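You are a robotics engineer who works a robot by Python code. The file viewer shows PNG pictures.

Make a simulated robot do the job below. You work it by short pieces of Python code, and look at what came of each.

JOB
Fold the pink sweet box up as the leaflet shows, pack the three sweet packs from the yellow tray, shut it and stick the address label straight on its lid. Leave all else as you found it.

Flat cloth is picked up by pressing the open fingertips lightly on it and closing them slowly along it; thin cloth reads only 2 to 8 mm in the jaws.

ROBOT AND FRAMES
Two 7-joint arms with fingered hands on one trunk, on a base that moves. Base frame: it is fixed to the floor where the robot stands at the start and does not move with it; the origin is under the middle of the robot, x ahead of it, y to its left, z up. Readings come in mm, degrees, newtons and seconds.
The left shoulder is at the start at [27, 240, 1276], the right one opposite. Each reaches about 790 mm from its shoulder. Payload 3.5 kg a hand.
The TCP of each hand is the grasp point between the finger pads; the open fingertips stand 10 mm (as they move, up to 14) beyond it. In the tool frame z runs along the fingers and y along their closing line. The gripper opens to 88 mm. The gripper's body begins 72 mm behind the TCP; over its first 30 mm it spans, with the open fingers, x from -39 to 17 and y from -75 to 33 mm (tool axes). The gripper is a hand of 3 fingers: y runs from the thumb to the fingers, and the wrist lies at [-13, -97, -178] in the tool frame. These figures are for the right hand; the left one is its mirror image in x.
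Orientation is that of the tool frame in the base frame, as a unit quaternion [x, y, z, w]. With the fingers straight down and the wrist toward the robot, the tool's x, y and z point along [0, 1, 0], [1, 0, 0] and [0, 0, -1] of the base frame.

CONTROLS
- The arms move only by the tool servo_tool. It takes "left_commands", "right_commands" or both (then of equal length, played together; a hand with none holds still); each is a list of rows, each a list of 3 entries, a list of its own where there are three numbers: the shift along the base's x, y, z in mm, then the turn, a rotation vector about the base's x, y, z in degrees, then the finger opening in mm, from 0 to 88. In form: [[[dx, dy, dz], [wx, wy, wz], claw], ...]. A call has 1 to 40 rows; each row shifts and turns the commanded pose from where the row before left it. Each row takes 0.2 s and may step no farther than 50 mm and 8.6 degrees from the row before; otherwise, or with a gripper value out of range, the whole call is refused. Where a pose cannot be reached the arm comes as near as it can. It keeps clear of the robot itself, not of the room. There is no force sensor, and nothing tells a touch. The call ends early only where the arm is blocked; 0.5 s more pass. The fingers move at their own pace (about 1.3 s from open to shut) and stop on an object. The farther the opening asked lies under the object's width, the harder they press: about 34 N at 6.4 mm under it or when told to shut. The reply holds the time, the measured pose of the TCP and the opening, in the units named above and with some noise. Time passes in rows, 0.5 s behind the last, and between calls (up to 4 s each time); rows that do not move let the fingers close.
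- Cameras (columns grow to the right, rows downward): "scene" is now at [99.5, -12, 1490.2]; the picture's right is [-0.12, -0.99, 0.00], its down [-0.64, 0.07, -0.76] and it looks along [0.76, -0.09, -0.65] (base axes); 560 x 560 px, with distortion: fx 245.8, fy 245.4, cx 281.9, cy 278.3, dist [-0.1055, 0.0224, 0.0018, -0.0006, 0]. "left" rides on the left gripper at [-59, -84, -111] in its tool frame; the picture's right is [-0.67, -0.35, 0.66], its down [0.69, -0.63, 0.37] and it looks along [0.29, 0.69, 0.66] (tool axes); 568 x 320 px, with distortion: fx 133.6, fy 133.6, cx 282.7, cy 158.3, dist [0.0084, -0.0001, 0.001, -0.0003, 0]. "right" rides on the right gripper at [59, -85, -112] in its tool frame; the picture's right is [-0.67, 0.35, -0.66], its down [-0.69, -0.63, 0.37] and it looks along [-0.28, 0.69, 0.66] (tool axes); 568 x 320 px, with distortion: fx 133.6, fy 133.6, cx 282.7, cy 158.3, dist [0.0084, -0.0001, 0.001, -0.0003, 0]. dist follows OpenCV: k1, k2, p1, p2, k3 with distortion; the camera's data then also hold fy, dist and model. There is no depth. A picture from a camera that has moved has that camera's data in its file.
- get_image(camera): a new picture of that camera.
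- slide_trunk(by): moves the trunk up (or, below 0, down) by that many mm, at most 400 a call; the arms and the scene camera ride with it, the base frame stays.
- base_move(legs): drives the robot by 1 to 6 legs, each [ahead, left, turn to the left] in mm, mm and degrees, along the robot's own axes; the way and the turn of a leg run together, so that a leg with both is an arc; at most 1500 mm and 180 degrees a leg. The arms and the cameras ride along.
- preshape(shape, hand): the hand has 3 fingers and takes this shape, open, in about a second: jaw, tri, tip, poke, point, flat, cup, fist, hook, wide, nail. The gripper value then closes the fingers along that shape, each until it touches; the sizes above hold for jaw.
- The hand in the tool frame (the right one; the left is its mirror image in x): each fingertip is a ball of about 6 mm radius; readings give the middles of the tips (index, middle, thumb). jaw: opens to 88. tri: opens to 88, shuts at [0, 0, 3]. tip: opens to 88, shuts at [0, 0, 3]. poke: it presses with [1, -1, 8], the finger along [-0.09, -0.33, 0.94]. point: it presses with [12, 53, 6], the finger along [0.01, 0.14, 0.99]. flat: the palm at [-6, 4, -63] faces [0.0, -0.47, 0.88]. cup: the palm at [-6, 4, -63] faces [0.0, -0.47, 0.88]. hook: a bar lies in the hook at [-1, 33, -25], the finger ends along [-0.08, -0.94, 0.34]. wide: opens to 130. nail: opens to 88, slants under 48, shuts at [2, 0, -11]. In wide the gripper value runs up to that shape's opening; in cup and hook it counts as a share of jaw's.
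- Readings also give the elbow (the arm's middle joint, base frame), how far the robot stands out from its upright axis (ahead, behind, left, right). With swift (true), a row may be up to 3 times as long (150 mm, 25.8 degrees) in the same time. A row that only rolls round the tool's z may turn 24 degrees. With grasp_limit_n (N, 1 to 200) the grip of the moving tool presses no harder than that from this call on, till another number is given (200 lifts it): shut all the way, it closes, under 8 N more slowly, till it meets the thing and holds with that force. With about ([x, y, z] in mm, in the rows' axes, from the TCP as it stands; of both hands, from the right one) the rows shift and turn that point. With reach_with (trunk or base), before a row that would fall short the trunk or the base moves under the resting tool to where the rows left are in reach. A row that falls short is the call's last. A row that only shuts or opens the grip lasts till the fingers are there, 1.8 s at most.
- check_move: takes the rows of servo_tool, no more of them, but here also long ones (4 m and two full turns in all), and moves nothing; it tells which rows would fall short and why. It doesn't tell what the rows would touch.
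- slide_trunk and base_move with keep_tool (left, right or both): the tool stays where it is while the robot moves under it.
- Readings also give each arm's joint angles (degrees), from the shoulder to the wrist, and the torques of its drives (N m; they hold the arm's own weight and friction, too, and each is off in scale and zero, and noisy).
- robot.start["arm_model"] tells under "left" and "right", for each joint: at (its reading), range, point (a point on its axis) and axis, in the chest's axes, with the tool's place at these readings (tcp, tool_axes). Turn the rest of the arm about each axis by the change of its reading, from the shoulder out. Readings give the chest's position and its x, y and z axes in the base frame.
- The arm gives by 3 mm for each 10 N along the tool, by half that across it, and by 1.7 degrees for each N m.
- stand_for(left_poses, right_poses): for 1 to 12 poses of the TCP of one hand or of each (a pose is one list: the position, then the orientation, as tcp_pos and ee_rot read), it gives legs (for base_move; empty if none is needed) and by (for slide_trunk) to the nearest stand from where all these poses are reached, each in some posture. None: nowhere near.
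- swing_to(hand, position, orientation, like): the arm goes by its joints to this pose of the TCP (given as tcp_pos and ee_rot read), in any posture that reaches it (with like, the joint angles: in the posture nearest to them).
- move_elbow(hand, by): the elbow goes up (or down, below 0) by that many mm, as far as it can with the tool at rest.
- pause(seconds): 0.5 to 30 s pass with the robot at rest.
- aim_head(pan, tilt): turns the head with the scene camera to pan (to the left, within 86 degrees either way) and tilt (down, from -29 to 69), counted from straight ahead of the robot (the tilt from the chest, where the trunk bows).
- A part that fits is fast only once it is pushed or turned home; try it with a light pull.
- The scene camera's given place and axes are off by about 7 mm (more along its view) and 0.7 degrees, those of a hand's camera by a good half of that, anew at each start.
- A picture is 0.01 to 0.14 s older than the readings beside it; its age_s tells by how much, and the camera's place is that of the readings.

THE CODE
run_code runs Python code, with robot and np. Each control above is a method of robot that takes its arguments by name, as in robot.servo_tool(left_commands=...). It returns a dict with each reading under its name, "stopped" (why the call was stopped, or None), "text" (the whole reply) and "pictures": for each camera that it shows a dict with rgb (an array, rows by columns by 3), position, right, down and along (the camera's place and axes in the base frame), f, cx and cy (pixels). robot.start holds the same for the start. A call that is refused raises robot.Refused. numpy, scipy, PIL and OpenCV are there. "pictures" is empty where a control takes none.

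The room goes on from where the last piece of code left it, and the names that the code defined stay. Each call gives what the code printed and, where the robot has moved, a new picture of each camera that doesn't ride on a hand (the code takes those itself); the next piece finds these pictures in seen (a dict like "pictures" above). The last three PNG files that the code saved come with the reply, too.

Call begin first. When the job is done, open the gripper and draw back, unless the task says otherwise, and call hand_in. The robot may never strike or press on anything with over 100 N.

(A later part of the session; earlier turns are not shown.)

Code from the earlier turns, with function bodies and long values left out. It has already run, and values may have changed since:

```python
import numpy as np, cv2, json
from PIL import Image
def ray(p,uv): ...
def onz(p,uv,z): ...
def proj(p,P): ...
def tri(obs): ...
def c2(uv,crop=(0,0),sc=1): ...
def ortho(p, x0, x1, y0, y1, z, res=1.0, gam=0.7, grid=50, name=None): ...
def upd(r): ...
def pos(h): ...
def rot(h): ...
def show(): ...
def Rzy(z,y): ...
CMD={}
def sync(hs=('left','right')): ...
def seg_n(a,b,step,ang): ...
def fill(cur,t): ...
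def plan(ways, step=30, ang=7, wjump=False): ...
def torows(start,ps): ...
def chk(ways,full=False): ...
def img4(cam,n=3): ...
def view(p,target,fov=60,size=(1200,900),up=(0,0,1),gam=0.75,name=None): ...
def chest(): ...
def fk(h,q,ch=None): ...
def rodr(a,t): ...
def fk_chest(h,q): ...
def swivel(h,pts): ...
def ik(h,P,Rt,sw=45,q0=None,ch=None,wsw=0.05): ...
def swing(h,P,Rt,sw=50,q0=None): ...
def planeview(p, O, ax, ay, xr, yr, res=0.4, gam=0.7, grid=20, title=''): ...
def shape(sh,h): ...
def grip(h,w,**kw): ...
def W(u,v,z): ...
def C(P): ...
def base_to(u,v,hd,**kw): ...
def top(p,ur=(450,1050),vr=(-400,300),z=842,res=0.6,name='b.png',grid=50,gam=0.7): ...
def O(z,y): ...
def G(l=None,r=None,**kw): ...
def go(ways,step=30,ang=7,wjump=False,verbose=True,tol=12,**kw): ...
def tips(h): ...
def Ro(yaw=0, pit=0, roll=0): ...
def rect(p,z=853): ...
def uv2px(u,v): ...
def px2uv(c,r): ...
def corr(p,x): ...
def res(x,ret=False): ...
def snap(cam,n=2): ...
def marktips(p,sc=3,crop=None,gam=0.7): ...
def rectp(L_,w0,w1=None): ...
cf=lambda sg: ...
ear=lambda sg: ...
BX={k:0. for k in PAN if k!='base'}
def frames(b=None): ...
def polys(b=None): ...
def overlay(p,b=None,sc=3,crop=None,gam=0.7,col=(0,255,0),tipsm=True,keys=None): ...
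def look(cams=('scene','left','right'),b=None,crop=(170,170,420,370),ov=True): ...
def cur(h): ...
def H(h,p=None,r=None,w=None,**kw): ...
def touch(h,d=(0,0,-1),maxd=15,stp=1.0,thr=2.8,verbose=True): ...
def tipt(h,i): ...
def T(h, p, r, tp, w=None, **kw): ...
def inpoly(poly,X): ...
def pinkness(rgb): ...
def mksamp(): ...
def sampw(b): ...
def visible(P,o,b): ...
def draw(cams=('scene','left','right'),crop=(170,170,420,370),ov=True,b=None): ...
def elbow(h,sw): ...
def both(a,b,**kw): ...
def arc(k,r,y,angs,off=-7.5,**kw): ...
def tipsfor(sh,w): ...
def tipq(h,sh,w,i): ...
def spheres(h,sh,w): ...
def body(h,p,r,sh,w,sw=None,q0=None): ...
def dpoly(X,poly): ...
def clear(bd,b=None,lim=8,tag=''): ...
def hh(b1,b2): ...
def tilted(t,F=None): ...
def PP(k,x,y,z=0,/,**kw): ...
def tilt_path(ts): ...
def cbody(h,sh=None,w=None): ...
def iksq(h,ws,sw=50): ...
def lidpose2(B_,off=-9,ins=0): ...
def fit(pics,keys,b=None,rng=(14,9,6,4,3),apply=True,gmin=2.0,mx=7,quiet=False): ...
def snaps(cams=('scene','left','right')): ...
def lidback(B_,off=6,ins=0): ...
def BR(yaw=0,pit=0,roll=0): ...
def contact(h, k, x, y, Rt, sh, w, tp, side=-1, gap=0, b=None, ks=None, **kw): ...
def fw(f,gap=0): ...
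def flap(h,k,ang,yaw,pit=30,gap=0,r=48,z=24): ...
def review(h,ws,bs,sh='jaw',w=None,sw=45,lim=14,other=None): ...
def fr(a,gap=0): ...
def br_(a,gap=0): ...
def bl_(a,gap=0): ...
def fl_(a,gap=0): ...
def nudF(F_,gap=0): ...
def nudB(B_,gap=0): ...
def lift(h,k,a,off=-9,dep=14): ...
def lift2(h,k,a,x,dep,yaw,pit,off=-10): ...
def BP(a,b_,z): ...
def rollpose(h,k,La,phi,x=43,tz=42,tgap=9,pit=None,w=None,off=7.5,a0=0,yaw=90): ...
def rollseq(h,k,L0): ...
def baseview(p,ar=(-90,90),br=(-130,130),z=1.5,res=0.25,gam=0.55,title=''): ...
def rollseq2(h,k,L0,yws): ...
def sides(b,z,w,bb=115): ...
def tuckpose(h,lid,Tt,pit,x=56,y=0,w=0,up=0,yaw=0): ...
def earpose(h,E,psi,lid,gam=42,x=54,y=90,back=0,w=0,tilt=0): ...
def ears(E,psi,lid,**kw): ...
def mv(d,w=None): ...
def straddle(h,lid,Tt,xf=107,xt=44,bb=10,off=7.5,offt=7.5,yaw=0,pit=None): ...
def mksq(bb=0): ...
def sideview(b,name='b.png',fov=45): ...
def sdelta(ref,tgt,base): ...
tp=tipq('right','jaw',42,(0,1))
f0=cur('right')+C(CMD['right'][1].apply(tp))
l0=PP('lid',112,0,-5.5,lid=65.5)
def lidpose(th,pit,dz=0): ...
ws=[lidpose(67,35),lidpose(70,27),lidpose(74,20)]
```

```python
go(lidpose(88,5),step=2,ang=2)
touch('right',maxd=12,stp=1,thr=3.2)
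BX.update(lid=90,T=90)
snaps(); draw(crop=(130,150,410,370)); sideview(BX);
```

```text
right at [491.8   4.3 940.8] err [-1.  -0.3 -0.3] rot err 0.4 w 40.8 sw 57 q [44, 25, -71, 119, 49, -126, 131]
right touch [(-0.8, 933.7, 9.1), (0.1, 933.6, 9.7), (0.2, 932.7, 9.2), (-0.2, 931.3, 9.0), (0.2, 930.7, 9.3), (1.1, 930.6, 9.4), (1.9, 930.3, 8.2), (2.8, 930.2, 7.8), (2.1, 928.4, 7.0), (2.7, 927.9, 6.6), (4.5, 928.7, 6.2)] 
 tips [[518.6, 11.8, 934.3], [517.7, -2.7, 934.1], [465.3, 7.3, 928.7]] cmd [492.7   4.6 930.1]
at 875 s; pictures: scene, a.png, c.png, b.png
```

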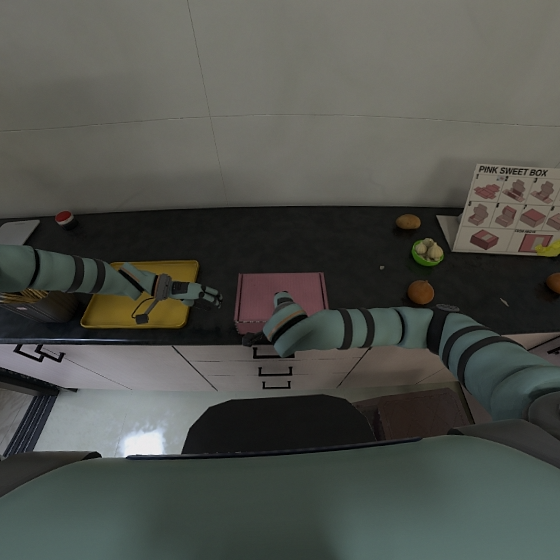

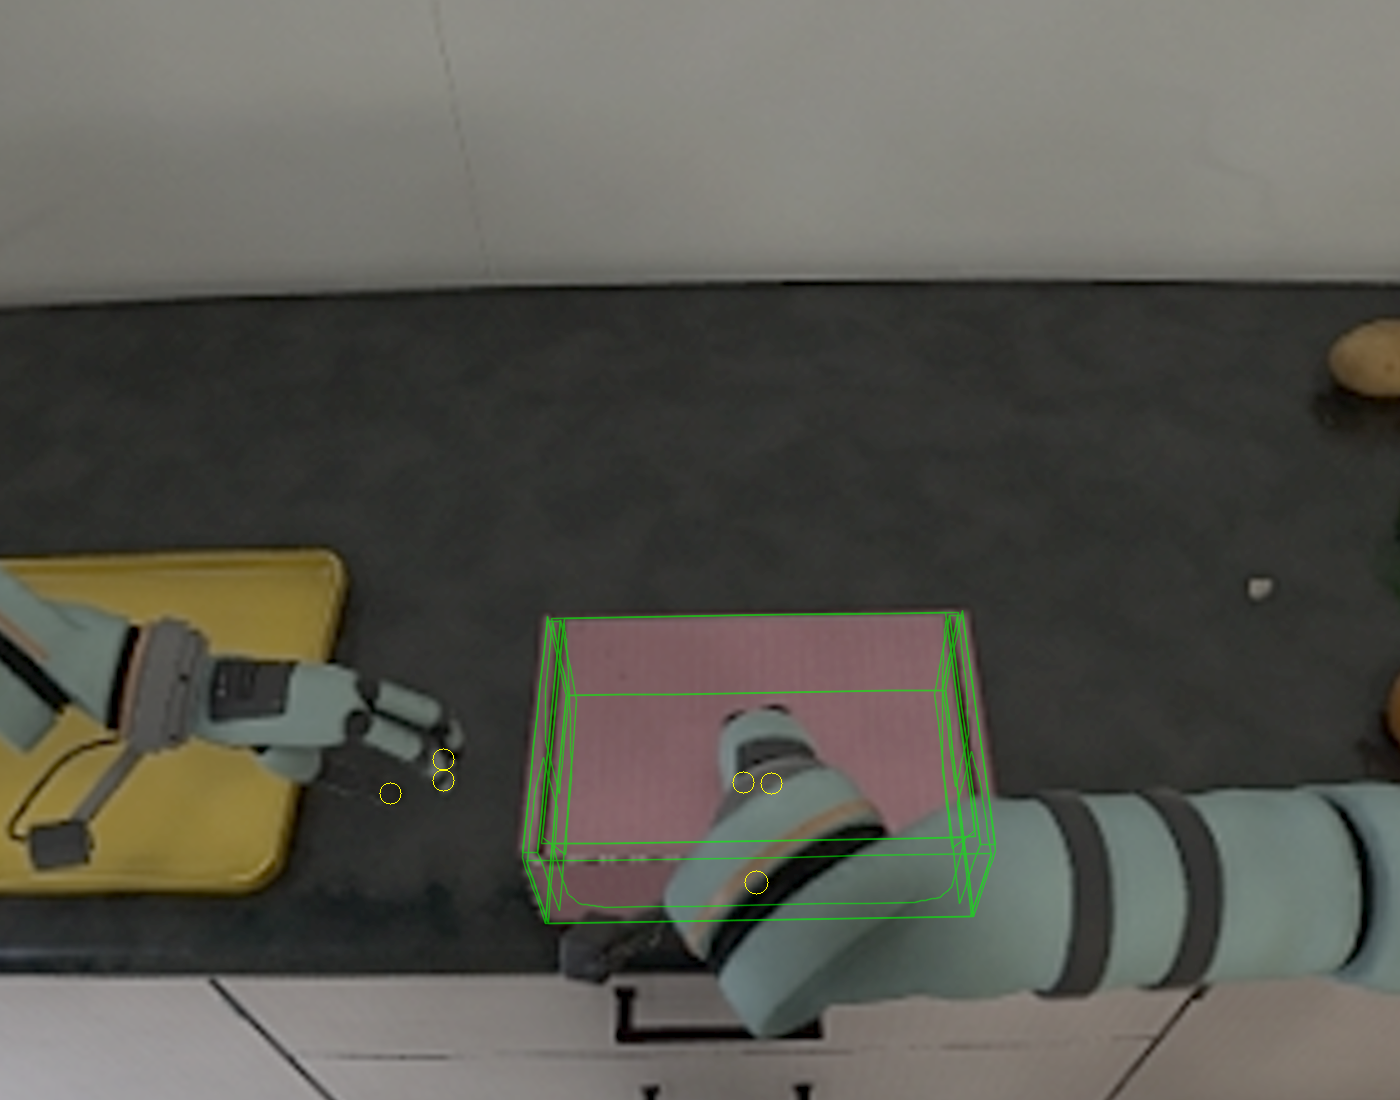

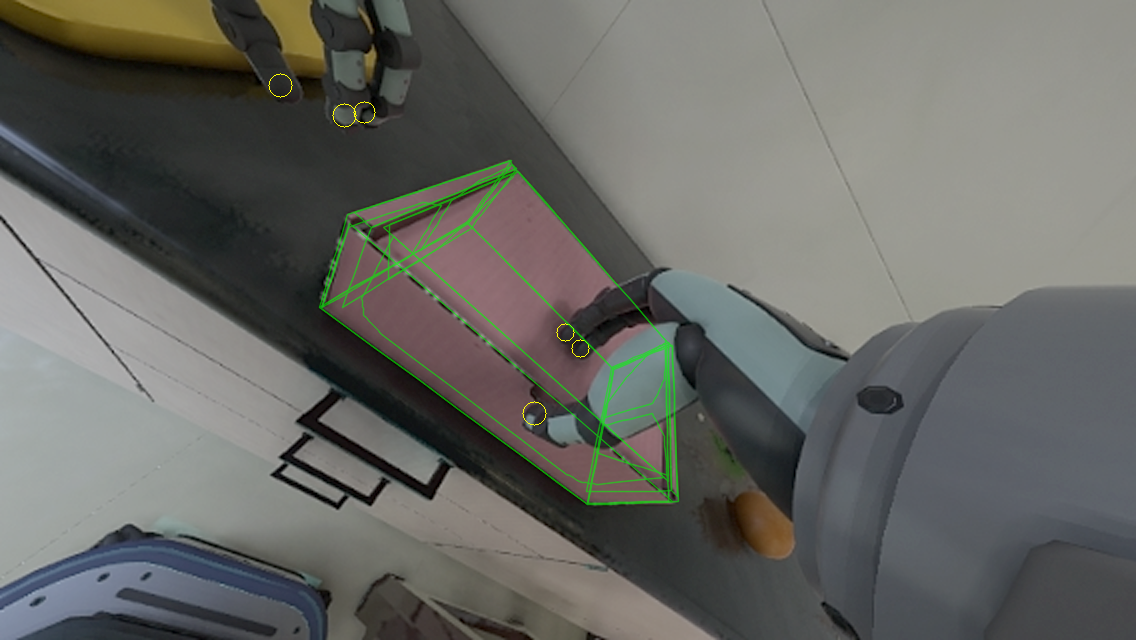

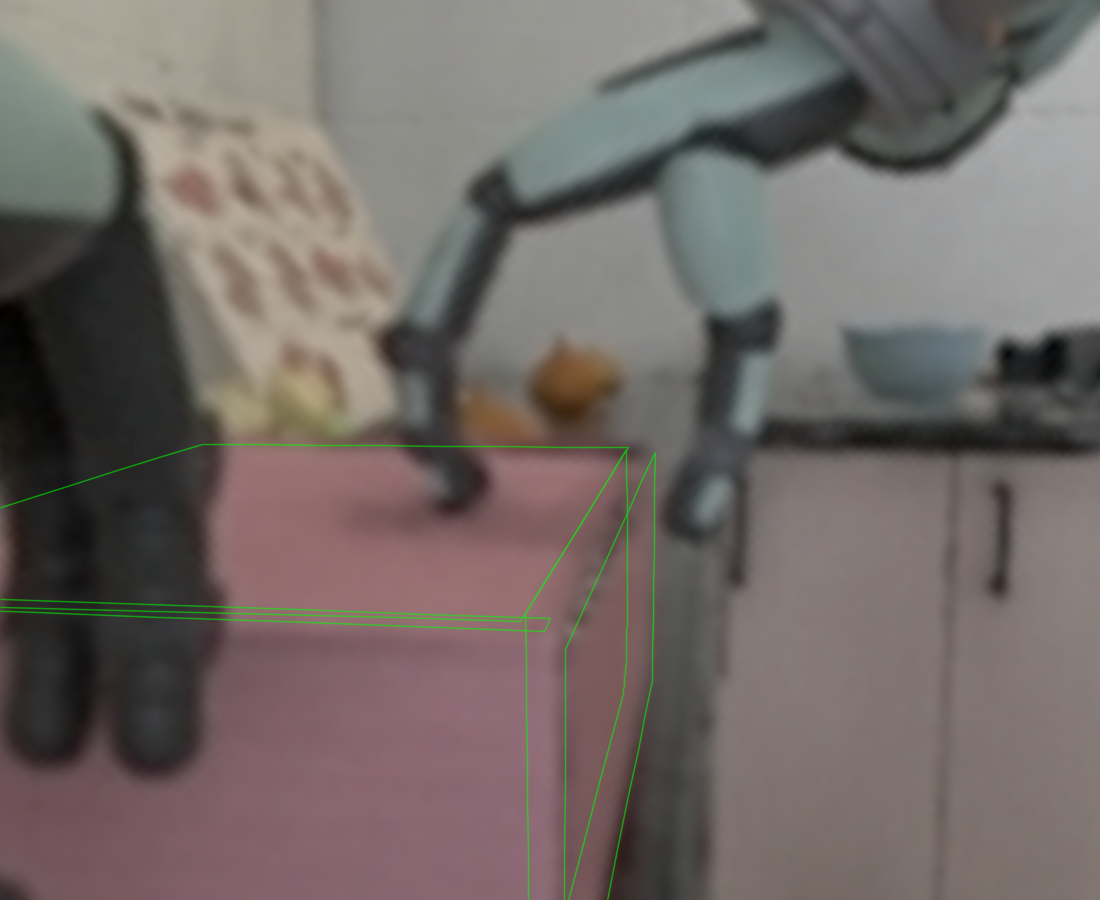

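```python
upd(robot.pause(seconds=3))
p=cur('right')
go(H('right',p+[0,0,10]),step=1.5)
go(H('right',p+[0,0,22]),step=2)
upd(robot.pause(seconds=2))
print(tips('right'))
snaps(); draw(crop=(130,150,410,370),ov=False); sideview(BX);
```

```text
right at [490.2   4.8 939.3] err [-2.5  0.2 -0.8] rot err 0.1 w 41.2 sw 56 q [43, 25, -71, 119, 49, -126, 130]
right at [491.4   5.3 951.5] err [-1.3  0.6 -0.6] rot err 0.2 w 41.2 sw 55 q [43, 24, -69, 120, 51, -129, 131]
[[517.6   9.4 949.6]
 [518.6  -4.9 950.8]
 [465.    5.8 945.9]]
at 883 s; pictures: scene, a.png, c.png, b.png
```

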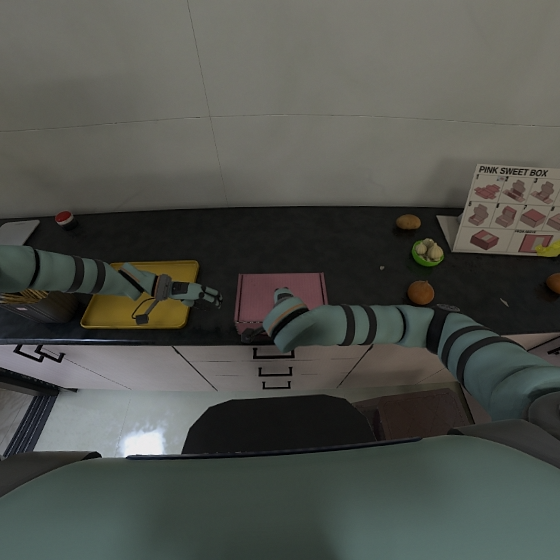

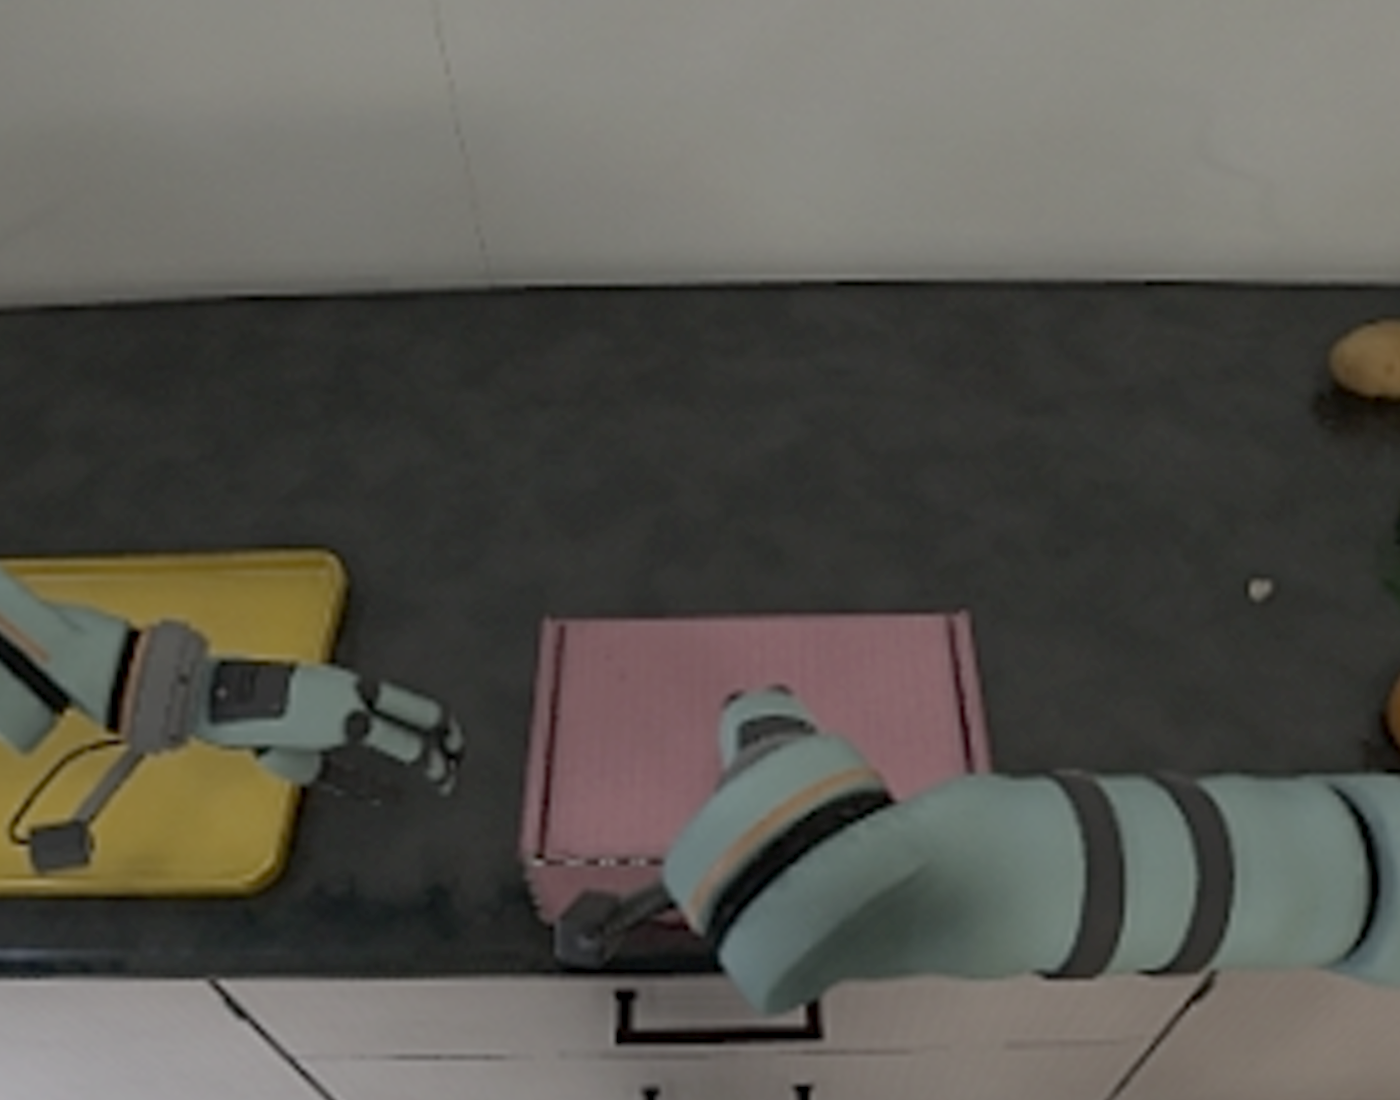

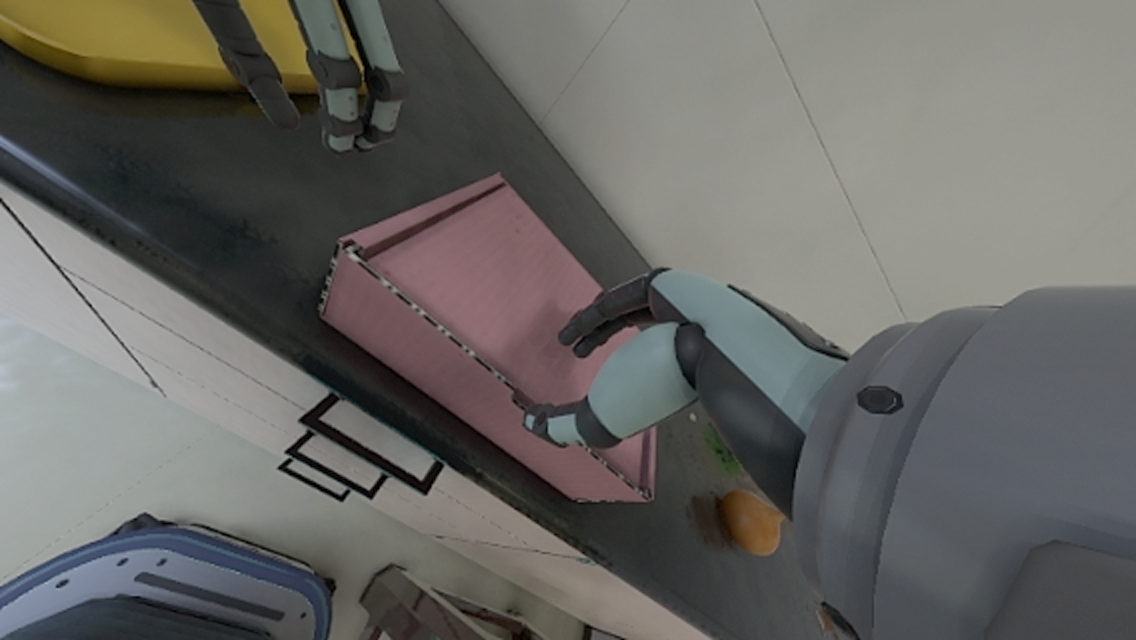

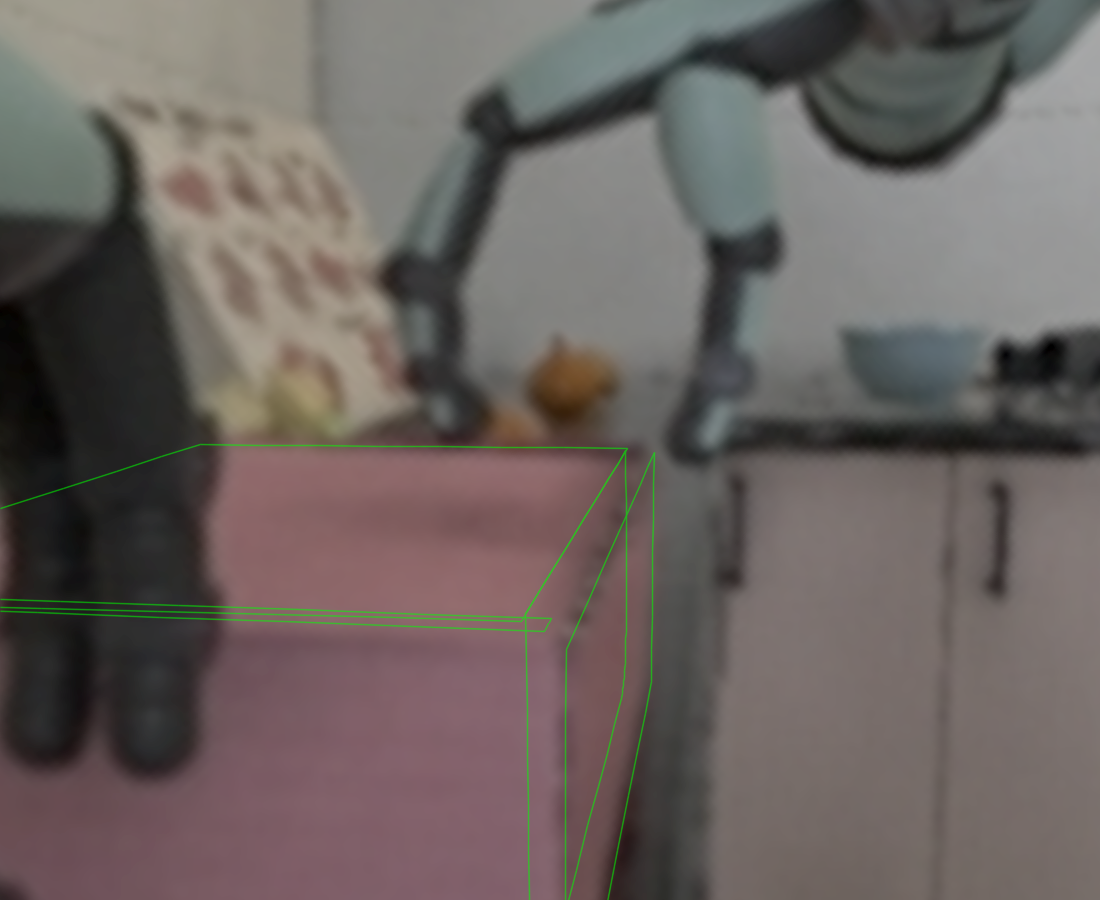

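```python
ws=[G(l=((520,200,1020),None,20),r=((480,0,1030),None,42)),
    G(l=((470,230,1060),Ro(-45,35),20),r=((470,-120,1070),Ro(10,35),42))]
chk(ws)
go(ws,step=25)
elbow('left',45)
show()
PAN_PICS={}
for pan,tilt in[(60,35),(0,45),(-55,30)]:
    upd(robot.aim_head(pan=pan,tilt=tilt))
    PAN_PICS[pan]=snap('scene',3)
for (pan,p),nm in zip(PAN_PICS.items(),('a.png','b.png','c.png')):
    im=Image.fromarray((255*(p['rgb']/255.)**0.75).astype(np.uint8)).resize((1400,1400),Image.LANCZOS);im.save(nm)
```

```text
right hand would fall short: row 2 (row 2: joint 4 at its end (1 is at the shoulder); short by 68.0 mm and 17.0 degrees; the last pose is in reach with the trunk moved by 50.0 mm; with reach_with the robot looks for a place from which the rows are in reach)
left fingertips at the last pose, as now bent (base frame): [[504.0, 141.0, 1066.0], [515.0, 150.0, 1067.0], [491.0, 168.0, 1047.0]]
right fingertips at the last pose, as now bent (base frame): [[469.0, -181.0, 1081.0], [470.0, -195.0, 1082.0], [425.0, -188.0, 1051.0]]
TEXT: ['right hand out of reach, approached as far as the arm can: row 8 (row 8: joint 4 at its end (1 is at the shoulder); short by 14.0 mm and 4.0 degrees)']
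FAIL left at [ 490.3  217.8 1043.9] err [ 20.3 -12.2 -16.1] rot err 19.1
FAIL right at [ 475.4  -53.2 1047.6] err [  5.4  66.8 -22.4] rot err 17.4
Traceback (most recent call last):
  File "code166", line 4, in <module>
    go(ws,step=25)
    ~~^^^^^^^^^^^^
  File "code21", line 23, in go
    sync(pl.keys()); raise RuntimeError('move failed')
                     ^^^^^^^^^^^^^^^^^^^^^^^^^^^^^^^^^
RuntimeError: move failed
at 886 s; pictures: scene
```

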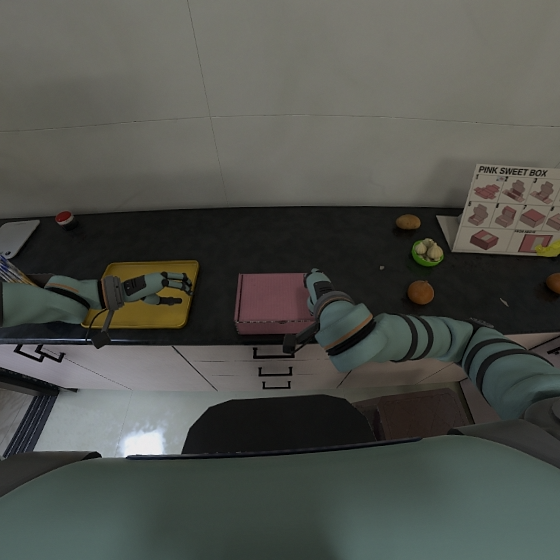

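```python
show()
ws=[G(l=((560,230,1090),Ro(-30,35),20),r=((560,-140,1090),Ro(10,35),42))]
r=chk(ws)
if 'short' not in r['text']: go(ws,step=25)
elbow('left',45)
show()
PAN_PICS={}
for pan,tilt in[(60,35),(0,45),(-55,30)]:
    upd(robot.aim_head(pan=pan,tilt=tilt))
    PAN_PICS[pan]=snap('scene',3)
for (pan,p),nm in zip(PAN_PICS.items(),('a.png','b.png','c.png')):
    im=Image.fromarray((255*(p['rgb']/255.)**0.75).astype(np.uint8)).resize((1400,1400),Image.LANCZOS);im.save(nm)
```

```text
left [ 517.1  142.9 1043.9] y [0.25, -0.81, 0.53] z [0.17, -0.5, -0.85] w 18.8 jaw q [77.0, 89.1, -111.8, 124.6, 40.8, 24.5, 15.5] elb [344.3, 486.9, 1336.9]
right [ 462.3 -122.9 1047.6] y [0.94, -0.09, 0.32] z [0.32, -0.02, -0.95] w 41.2 jaw q [35.8, 32.8, -60.0, 143.9, 46.3, -139.4, 123.8] elb [286.8, -387.0, 1071.4]
t 885.8 base [123.7, -2.0, -7.3] chest [108.2, 0.4, 1278.9]
every row is in reach
left fingertips at the last pose, as now bent (base frame): [[598.0, 130.0, 1095.0], [606.0, 141.0, 1096.0], [579.0, 151.0, 1077.0]]
right fingertips at the last pose, as now bent (base frame): [[556.0, -217.0, 1101.0], [556.0, -230.0, 1103.0], [512.0, -223.0, 1072.0]]
left at [ 561.4  229.1 1089.2] err [ 1.4 -0.9 -0.8] rot err 0.3 w 18.8 sw 116 q [76, 88, -102, 134, 138, 38, -69]
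right at [ 558.2 -140.1 1090.9] err [-1.8 -0.1  0.9] rot err 0.5 w 41.2 sw 29 q [8, 26, -18, 141, 22, -81, 52]
left swivel now 101 [ 1.7 -0.6 -1. ]
left [ 589.4  143.9 1089. ] y [0.64, -0.51, 0.58] z [0.45, -0.36, -0.82] w 18.8 jaw q [39.3, 86.3, -58.7, 133.9, 162.3, 31.4, -96.2] elb [319.6, 503.5, 1272.8]
right [ 533.2 -222.1 1088.9] y [0.82, 0.03, 0.58] z [0.58, 0.02, -0.82] w 41.2 jaw q [7.8, 25.8, -18.0, 141.1, 22.5, -81.8, 52.1] elb [160.0, -368.8, 1004.3]
t 889.5 base [123.7, -2.0, -7.3] chest [109.6, 1.3, 1275.6]
at 895 s; pictures: scene, a.png, b.png, c.png
```

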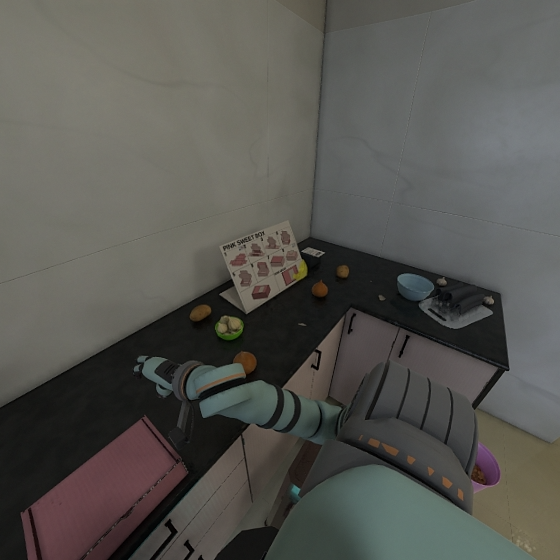

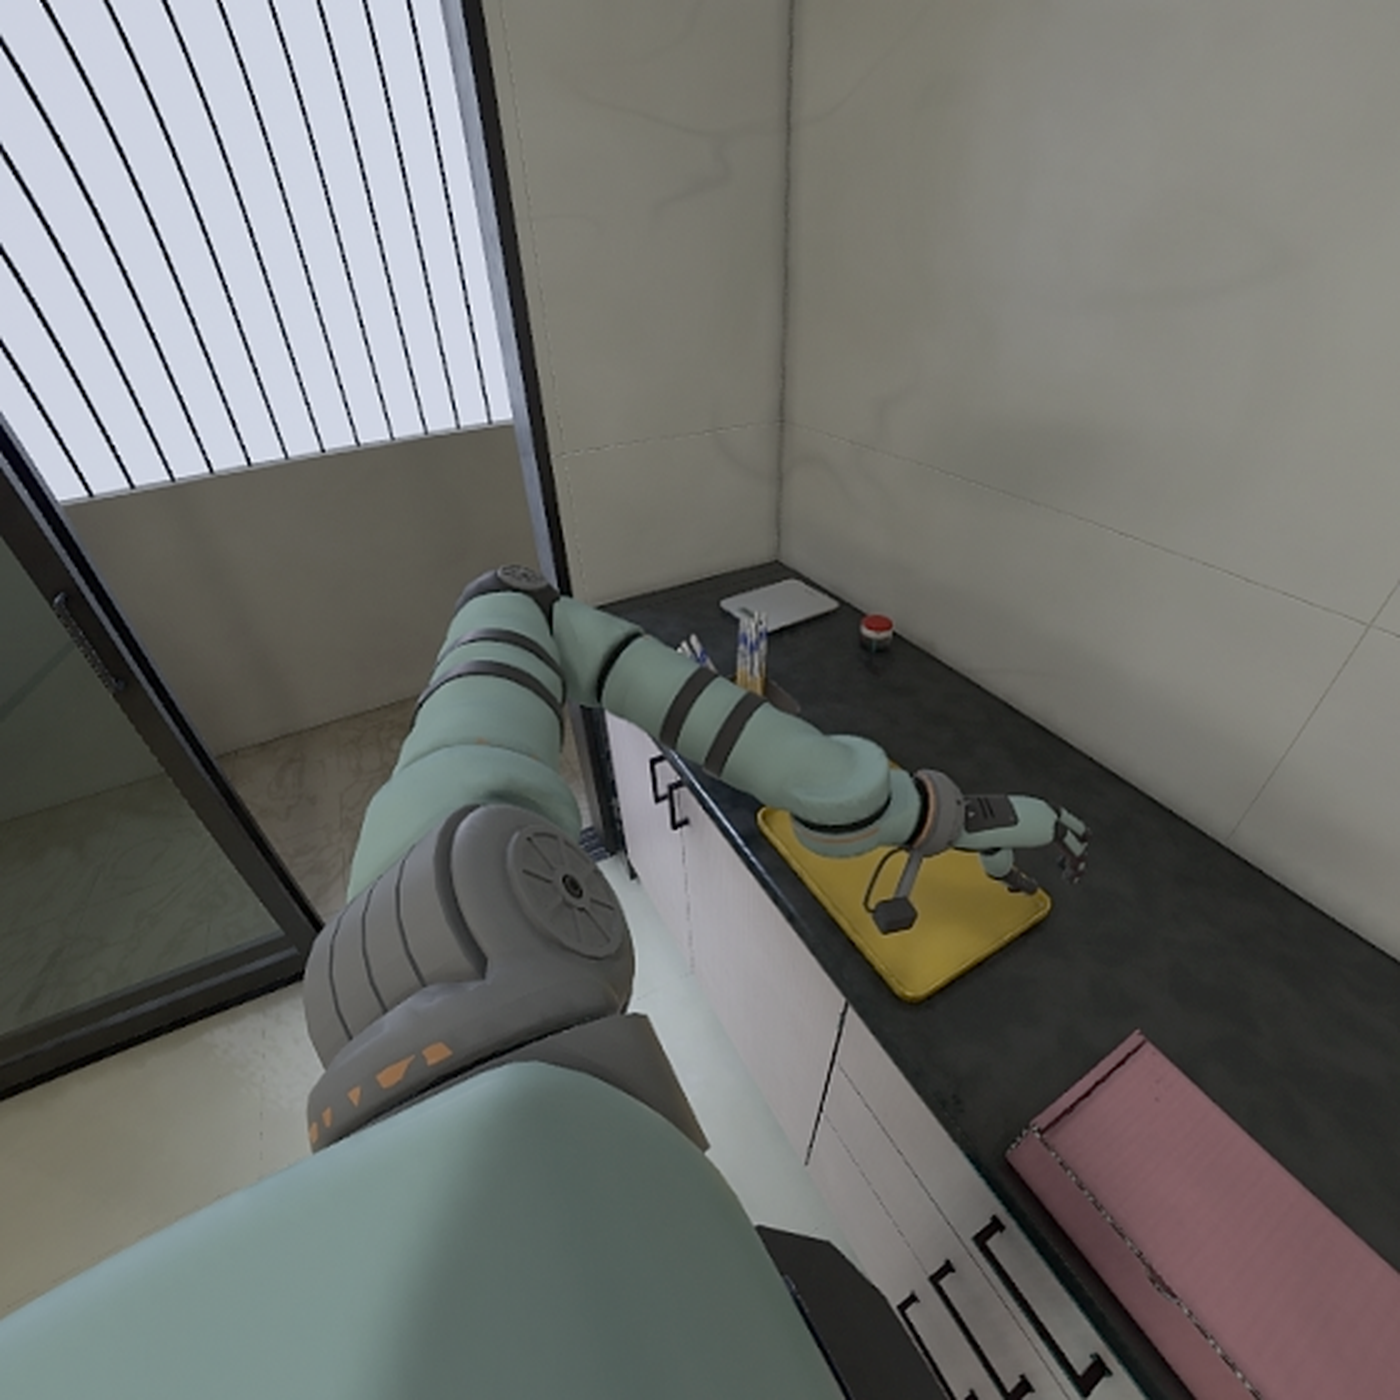

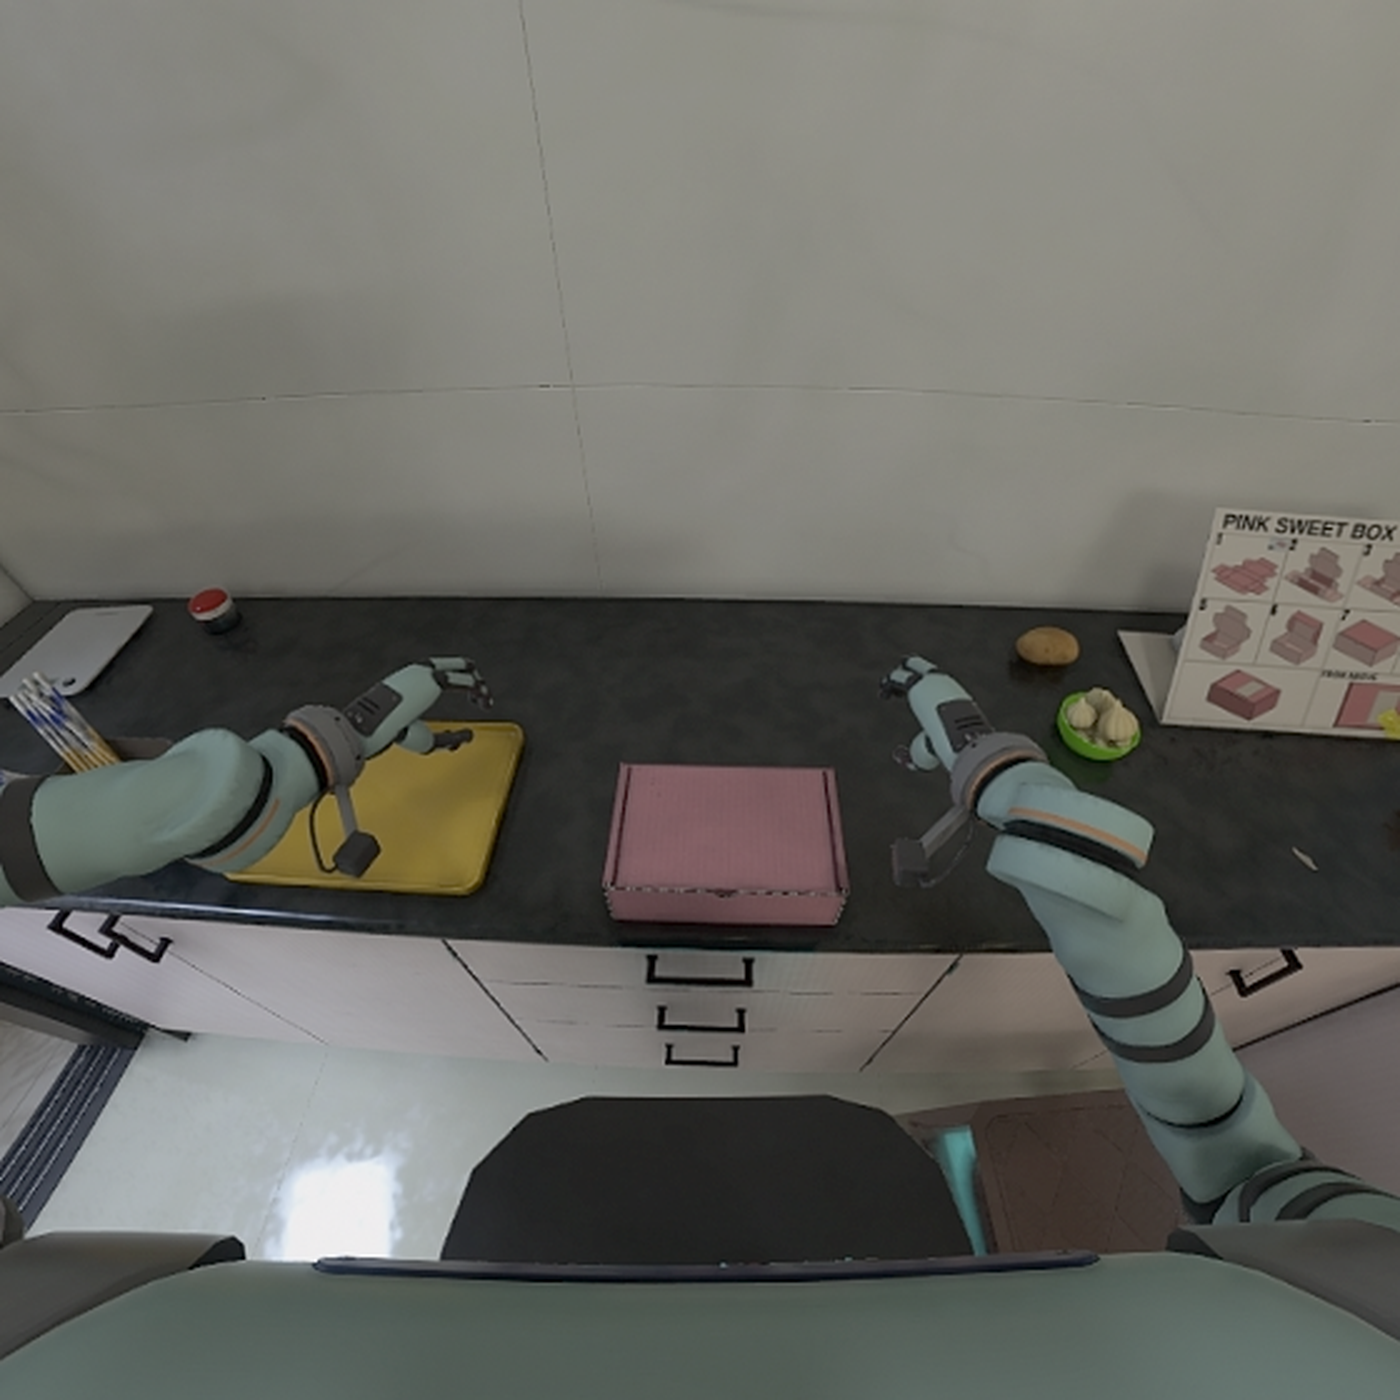

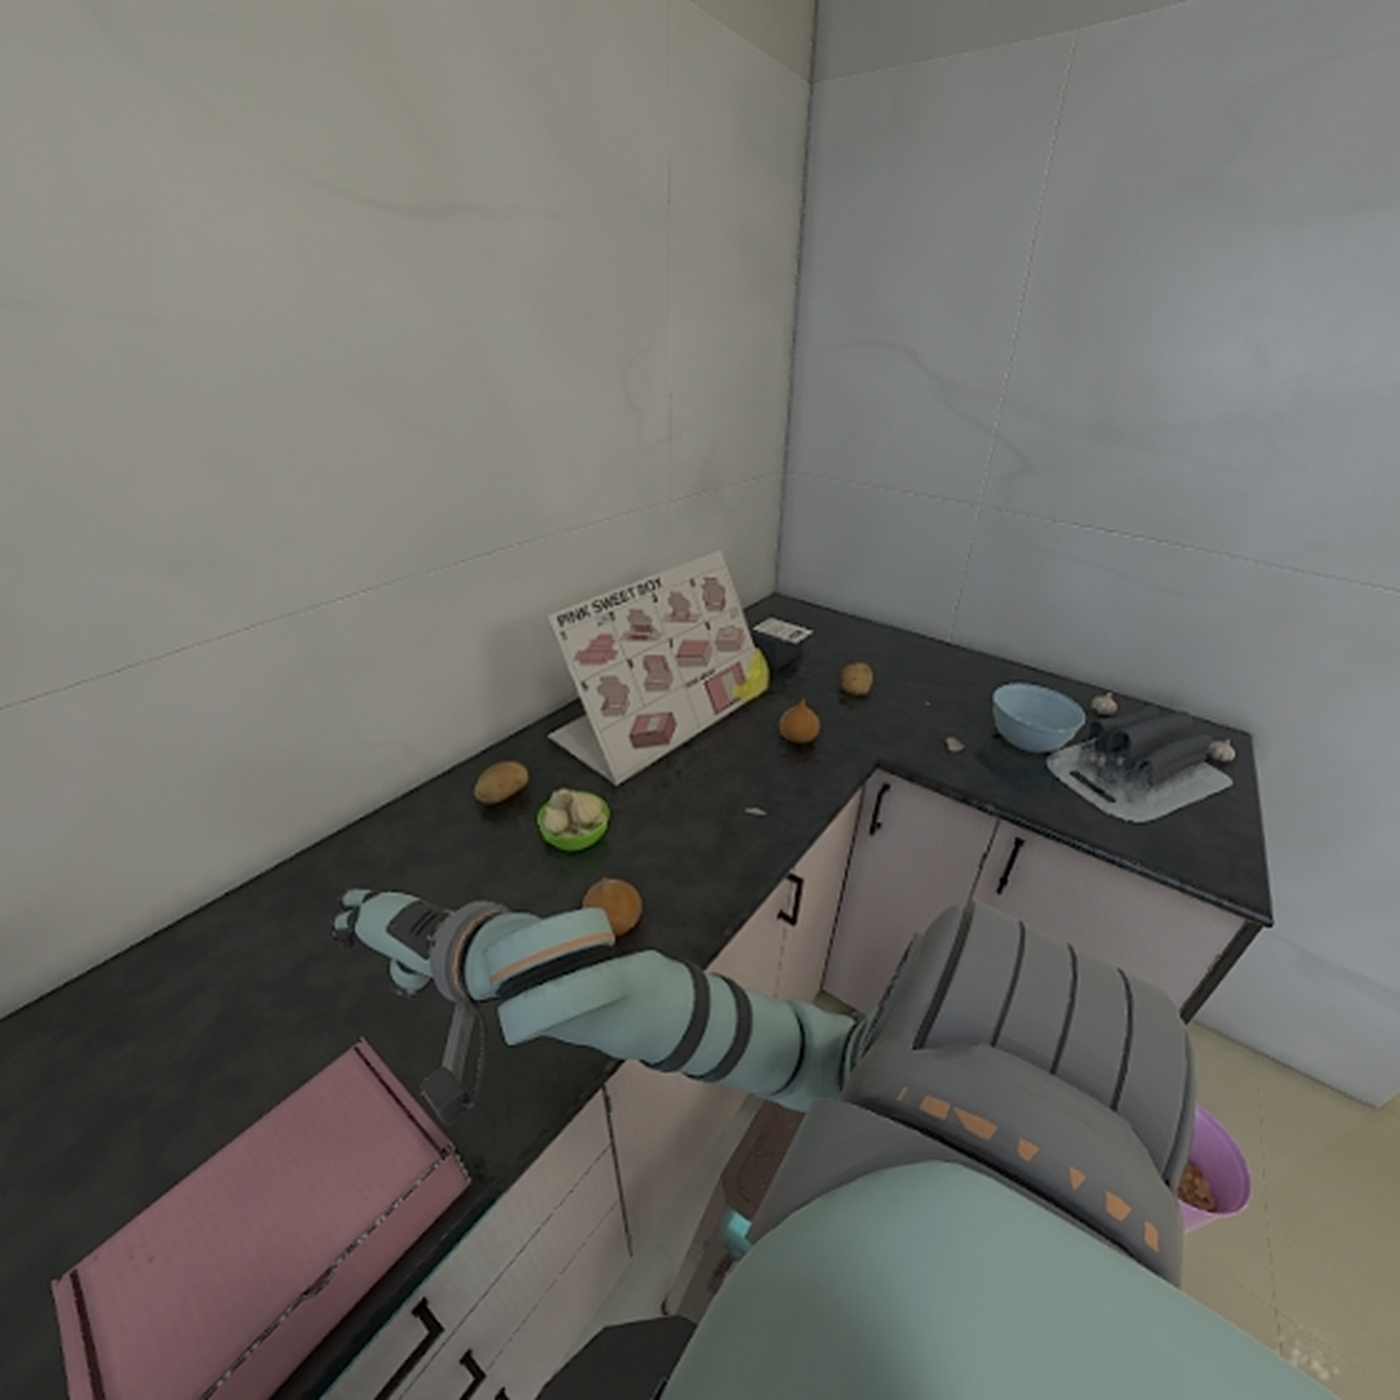

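```python
upd(robot.aim_head(pan=-62,tilt=22))
p=snap('scene',6);LAB1=p
view(p,[580,-1240,930],fov=22,size=(1300,1000),name='a.png',gam=0.6)
view(p,[640,-950,950],fov=40,size=(1300,1000),name='b.png',gam=0.7)
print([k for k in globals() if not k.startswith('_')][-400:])
print(robot.start['arm_model']['right'])
```

```text
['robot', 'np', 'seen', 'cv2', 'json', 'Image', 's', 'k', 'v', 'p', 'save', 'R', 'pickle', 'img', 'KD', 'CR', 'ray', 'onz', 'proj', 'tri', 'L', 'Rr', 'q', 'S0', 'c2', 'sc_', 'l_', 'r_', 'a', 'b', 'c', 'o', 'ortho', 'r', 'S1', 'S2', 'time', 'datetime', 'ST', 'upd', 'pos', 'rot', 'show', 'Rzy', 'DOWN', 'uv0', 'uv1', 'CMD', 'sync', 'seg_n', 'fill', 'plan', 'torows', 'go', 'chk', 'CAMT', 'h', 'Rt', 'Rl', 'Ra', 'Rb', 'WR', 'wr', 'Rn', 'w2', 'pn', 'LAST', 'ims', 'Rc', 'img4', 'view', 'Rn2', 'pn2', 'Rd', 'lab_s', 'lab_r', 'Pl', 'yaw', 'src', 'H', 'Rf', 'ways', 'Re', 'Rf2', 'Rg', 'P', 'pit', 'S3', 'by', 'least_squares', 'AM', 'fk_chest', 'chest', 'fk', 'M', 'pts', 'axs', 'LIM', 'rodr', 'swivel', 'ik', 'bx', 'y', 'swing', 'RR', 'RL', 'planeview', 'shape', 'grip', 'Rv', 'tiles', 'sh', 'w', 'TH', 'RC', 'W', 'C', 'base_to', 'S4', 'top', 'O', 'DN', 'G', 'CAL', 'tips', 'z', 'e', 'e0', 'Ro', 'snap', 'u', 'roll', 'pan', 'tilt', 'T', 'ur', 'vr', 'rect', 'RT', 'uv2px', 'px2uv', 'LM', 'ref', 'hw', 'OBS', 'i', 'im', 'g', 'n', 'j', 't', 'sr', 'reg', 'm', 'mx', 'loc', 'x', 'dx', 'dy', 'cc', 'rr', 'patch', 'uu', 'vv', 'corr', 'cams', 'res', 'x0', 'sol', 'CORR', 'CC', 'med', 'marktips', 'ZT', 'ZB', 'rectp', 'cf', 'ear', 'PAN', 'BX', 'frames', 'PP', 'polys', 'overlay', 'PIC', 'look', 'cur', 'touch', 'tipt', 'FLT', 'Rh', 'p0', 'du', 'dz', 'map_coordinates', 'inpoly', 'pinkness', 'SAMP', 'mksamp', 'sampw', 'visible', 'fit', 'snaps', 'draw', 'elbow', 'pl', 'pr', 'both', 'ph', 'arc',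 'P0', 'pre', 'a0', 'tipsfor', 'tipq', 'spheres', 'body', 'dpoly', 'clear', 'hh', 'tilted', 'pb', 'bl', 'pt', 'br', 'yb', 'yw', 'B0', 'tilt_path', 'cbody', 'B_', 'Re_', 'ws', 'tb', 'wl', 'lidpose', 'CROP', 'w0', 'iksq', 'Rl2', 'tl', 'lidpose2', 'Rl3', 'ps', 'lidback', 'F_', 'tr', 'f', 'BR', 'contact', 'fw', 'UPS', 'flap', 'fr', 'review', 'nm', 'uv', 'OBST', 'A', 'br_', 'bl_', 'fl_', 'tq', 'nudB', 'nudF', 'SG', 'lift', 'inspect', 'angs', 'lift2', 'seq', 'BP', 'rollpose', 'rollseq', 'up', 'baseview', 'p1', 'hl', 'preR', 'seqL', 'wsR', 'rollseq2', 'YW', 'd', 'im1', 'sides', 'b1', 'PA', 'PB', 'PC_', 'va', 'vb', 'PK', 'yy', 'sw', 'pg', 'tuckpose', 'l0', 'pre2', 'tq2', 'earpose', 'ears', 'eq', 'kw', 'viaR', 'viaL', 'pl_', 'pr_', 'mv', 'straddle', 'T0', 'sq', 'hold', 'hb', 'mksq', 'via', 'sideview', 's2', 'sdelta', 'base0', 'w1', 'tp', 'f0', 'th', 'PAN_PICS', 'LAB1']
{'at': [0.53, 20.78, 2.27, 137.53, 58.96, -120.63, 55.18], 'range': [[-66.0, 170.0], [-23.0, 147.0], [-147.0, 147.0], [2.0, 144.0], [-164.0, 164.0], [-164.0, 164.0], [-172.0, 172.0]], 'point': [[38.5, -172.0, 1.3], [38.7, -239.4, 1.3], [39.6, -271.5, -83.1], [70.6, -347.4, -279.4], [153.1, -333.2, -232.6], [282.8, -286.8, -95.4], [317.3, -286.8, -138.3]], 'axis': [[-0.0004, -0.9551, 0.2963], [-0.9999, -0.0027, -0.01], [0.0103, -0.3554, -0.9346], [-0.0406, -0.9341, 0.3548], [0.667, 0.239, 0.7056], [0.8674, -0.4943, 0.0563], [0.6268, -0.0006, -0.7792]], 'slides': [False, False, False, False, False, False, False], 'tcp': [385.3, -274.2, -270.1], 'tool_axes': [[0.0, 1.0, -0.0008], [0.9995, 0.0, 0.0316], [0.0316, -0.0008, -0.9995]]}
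at 896 s; pictures: scene, a.png, b.png
```

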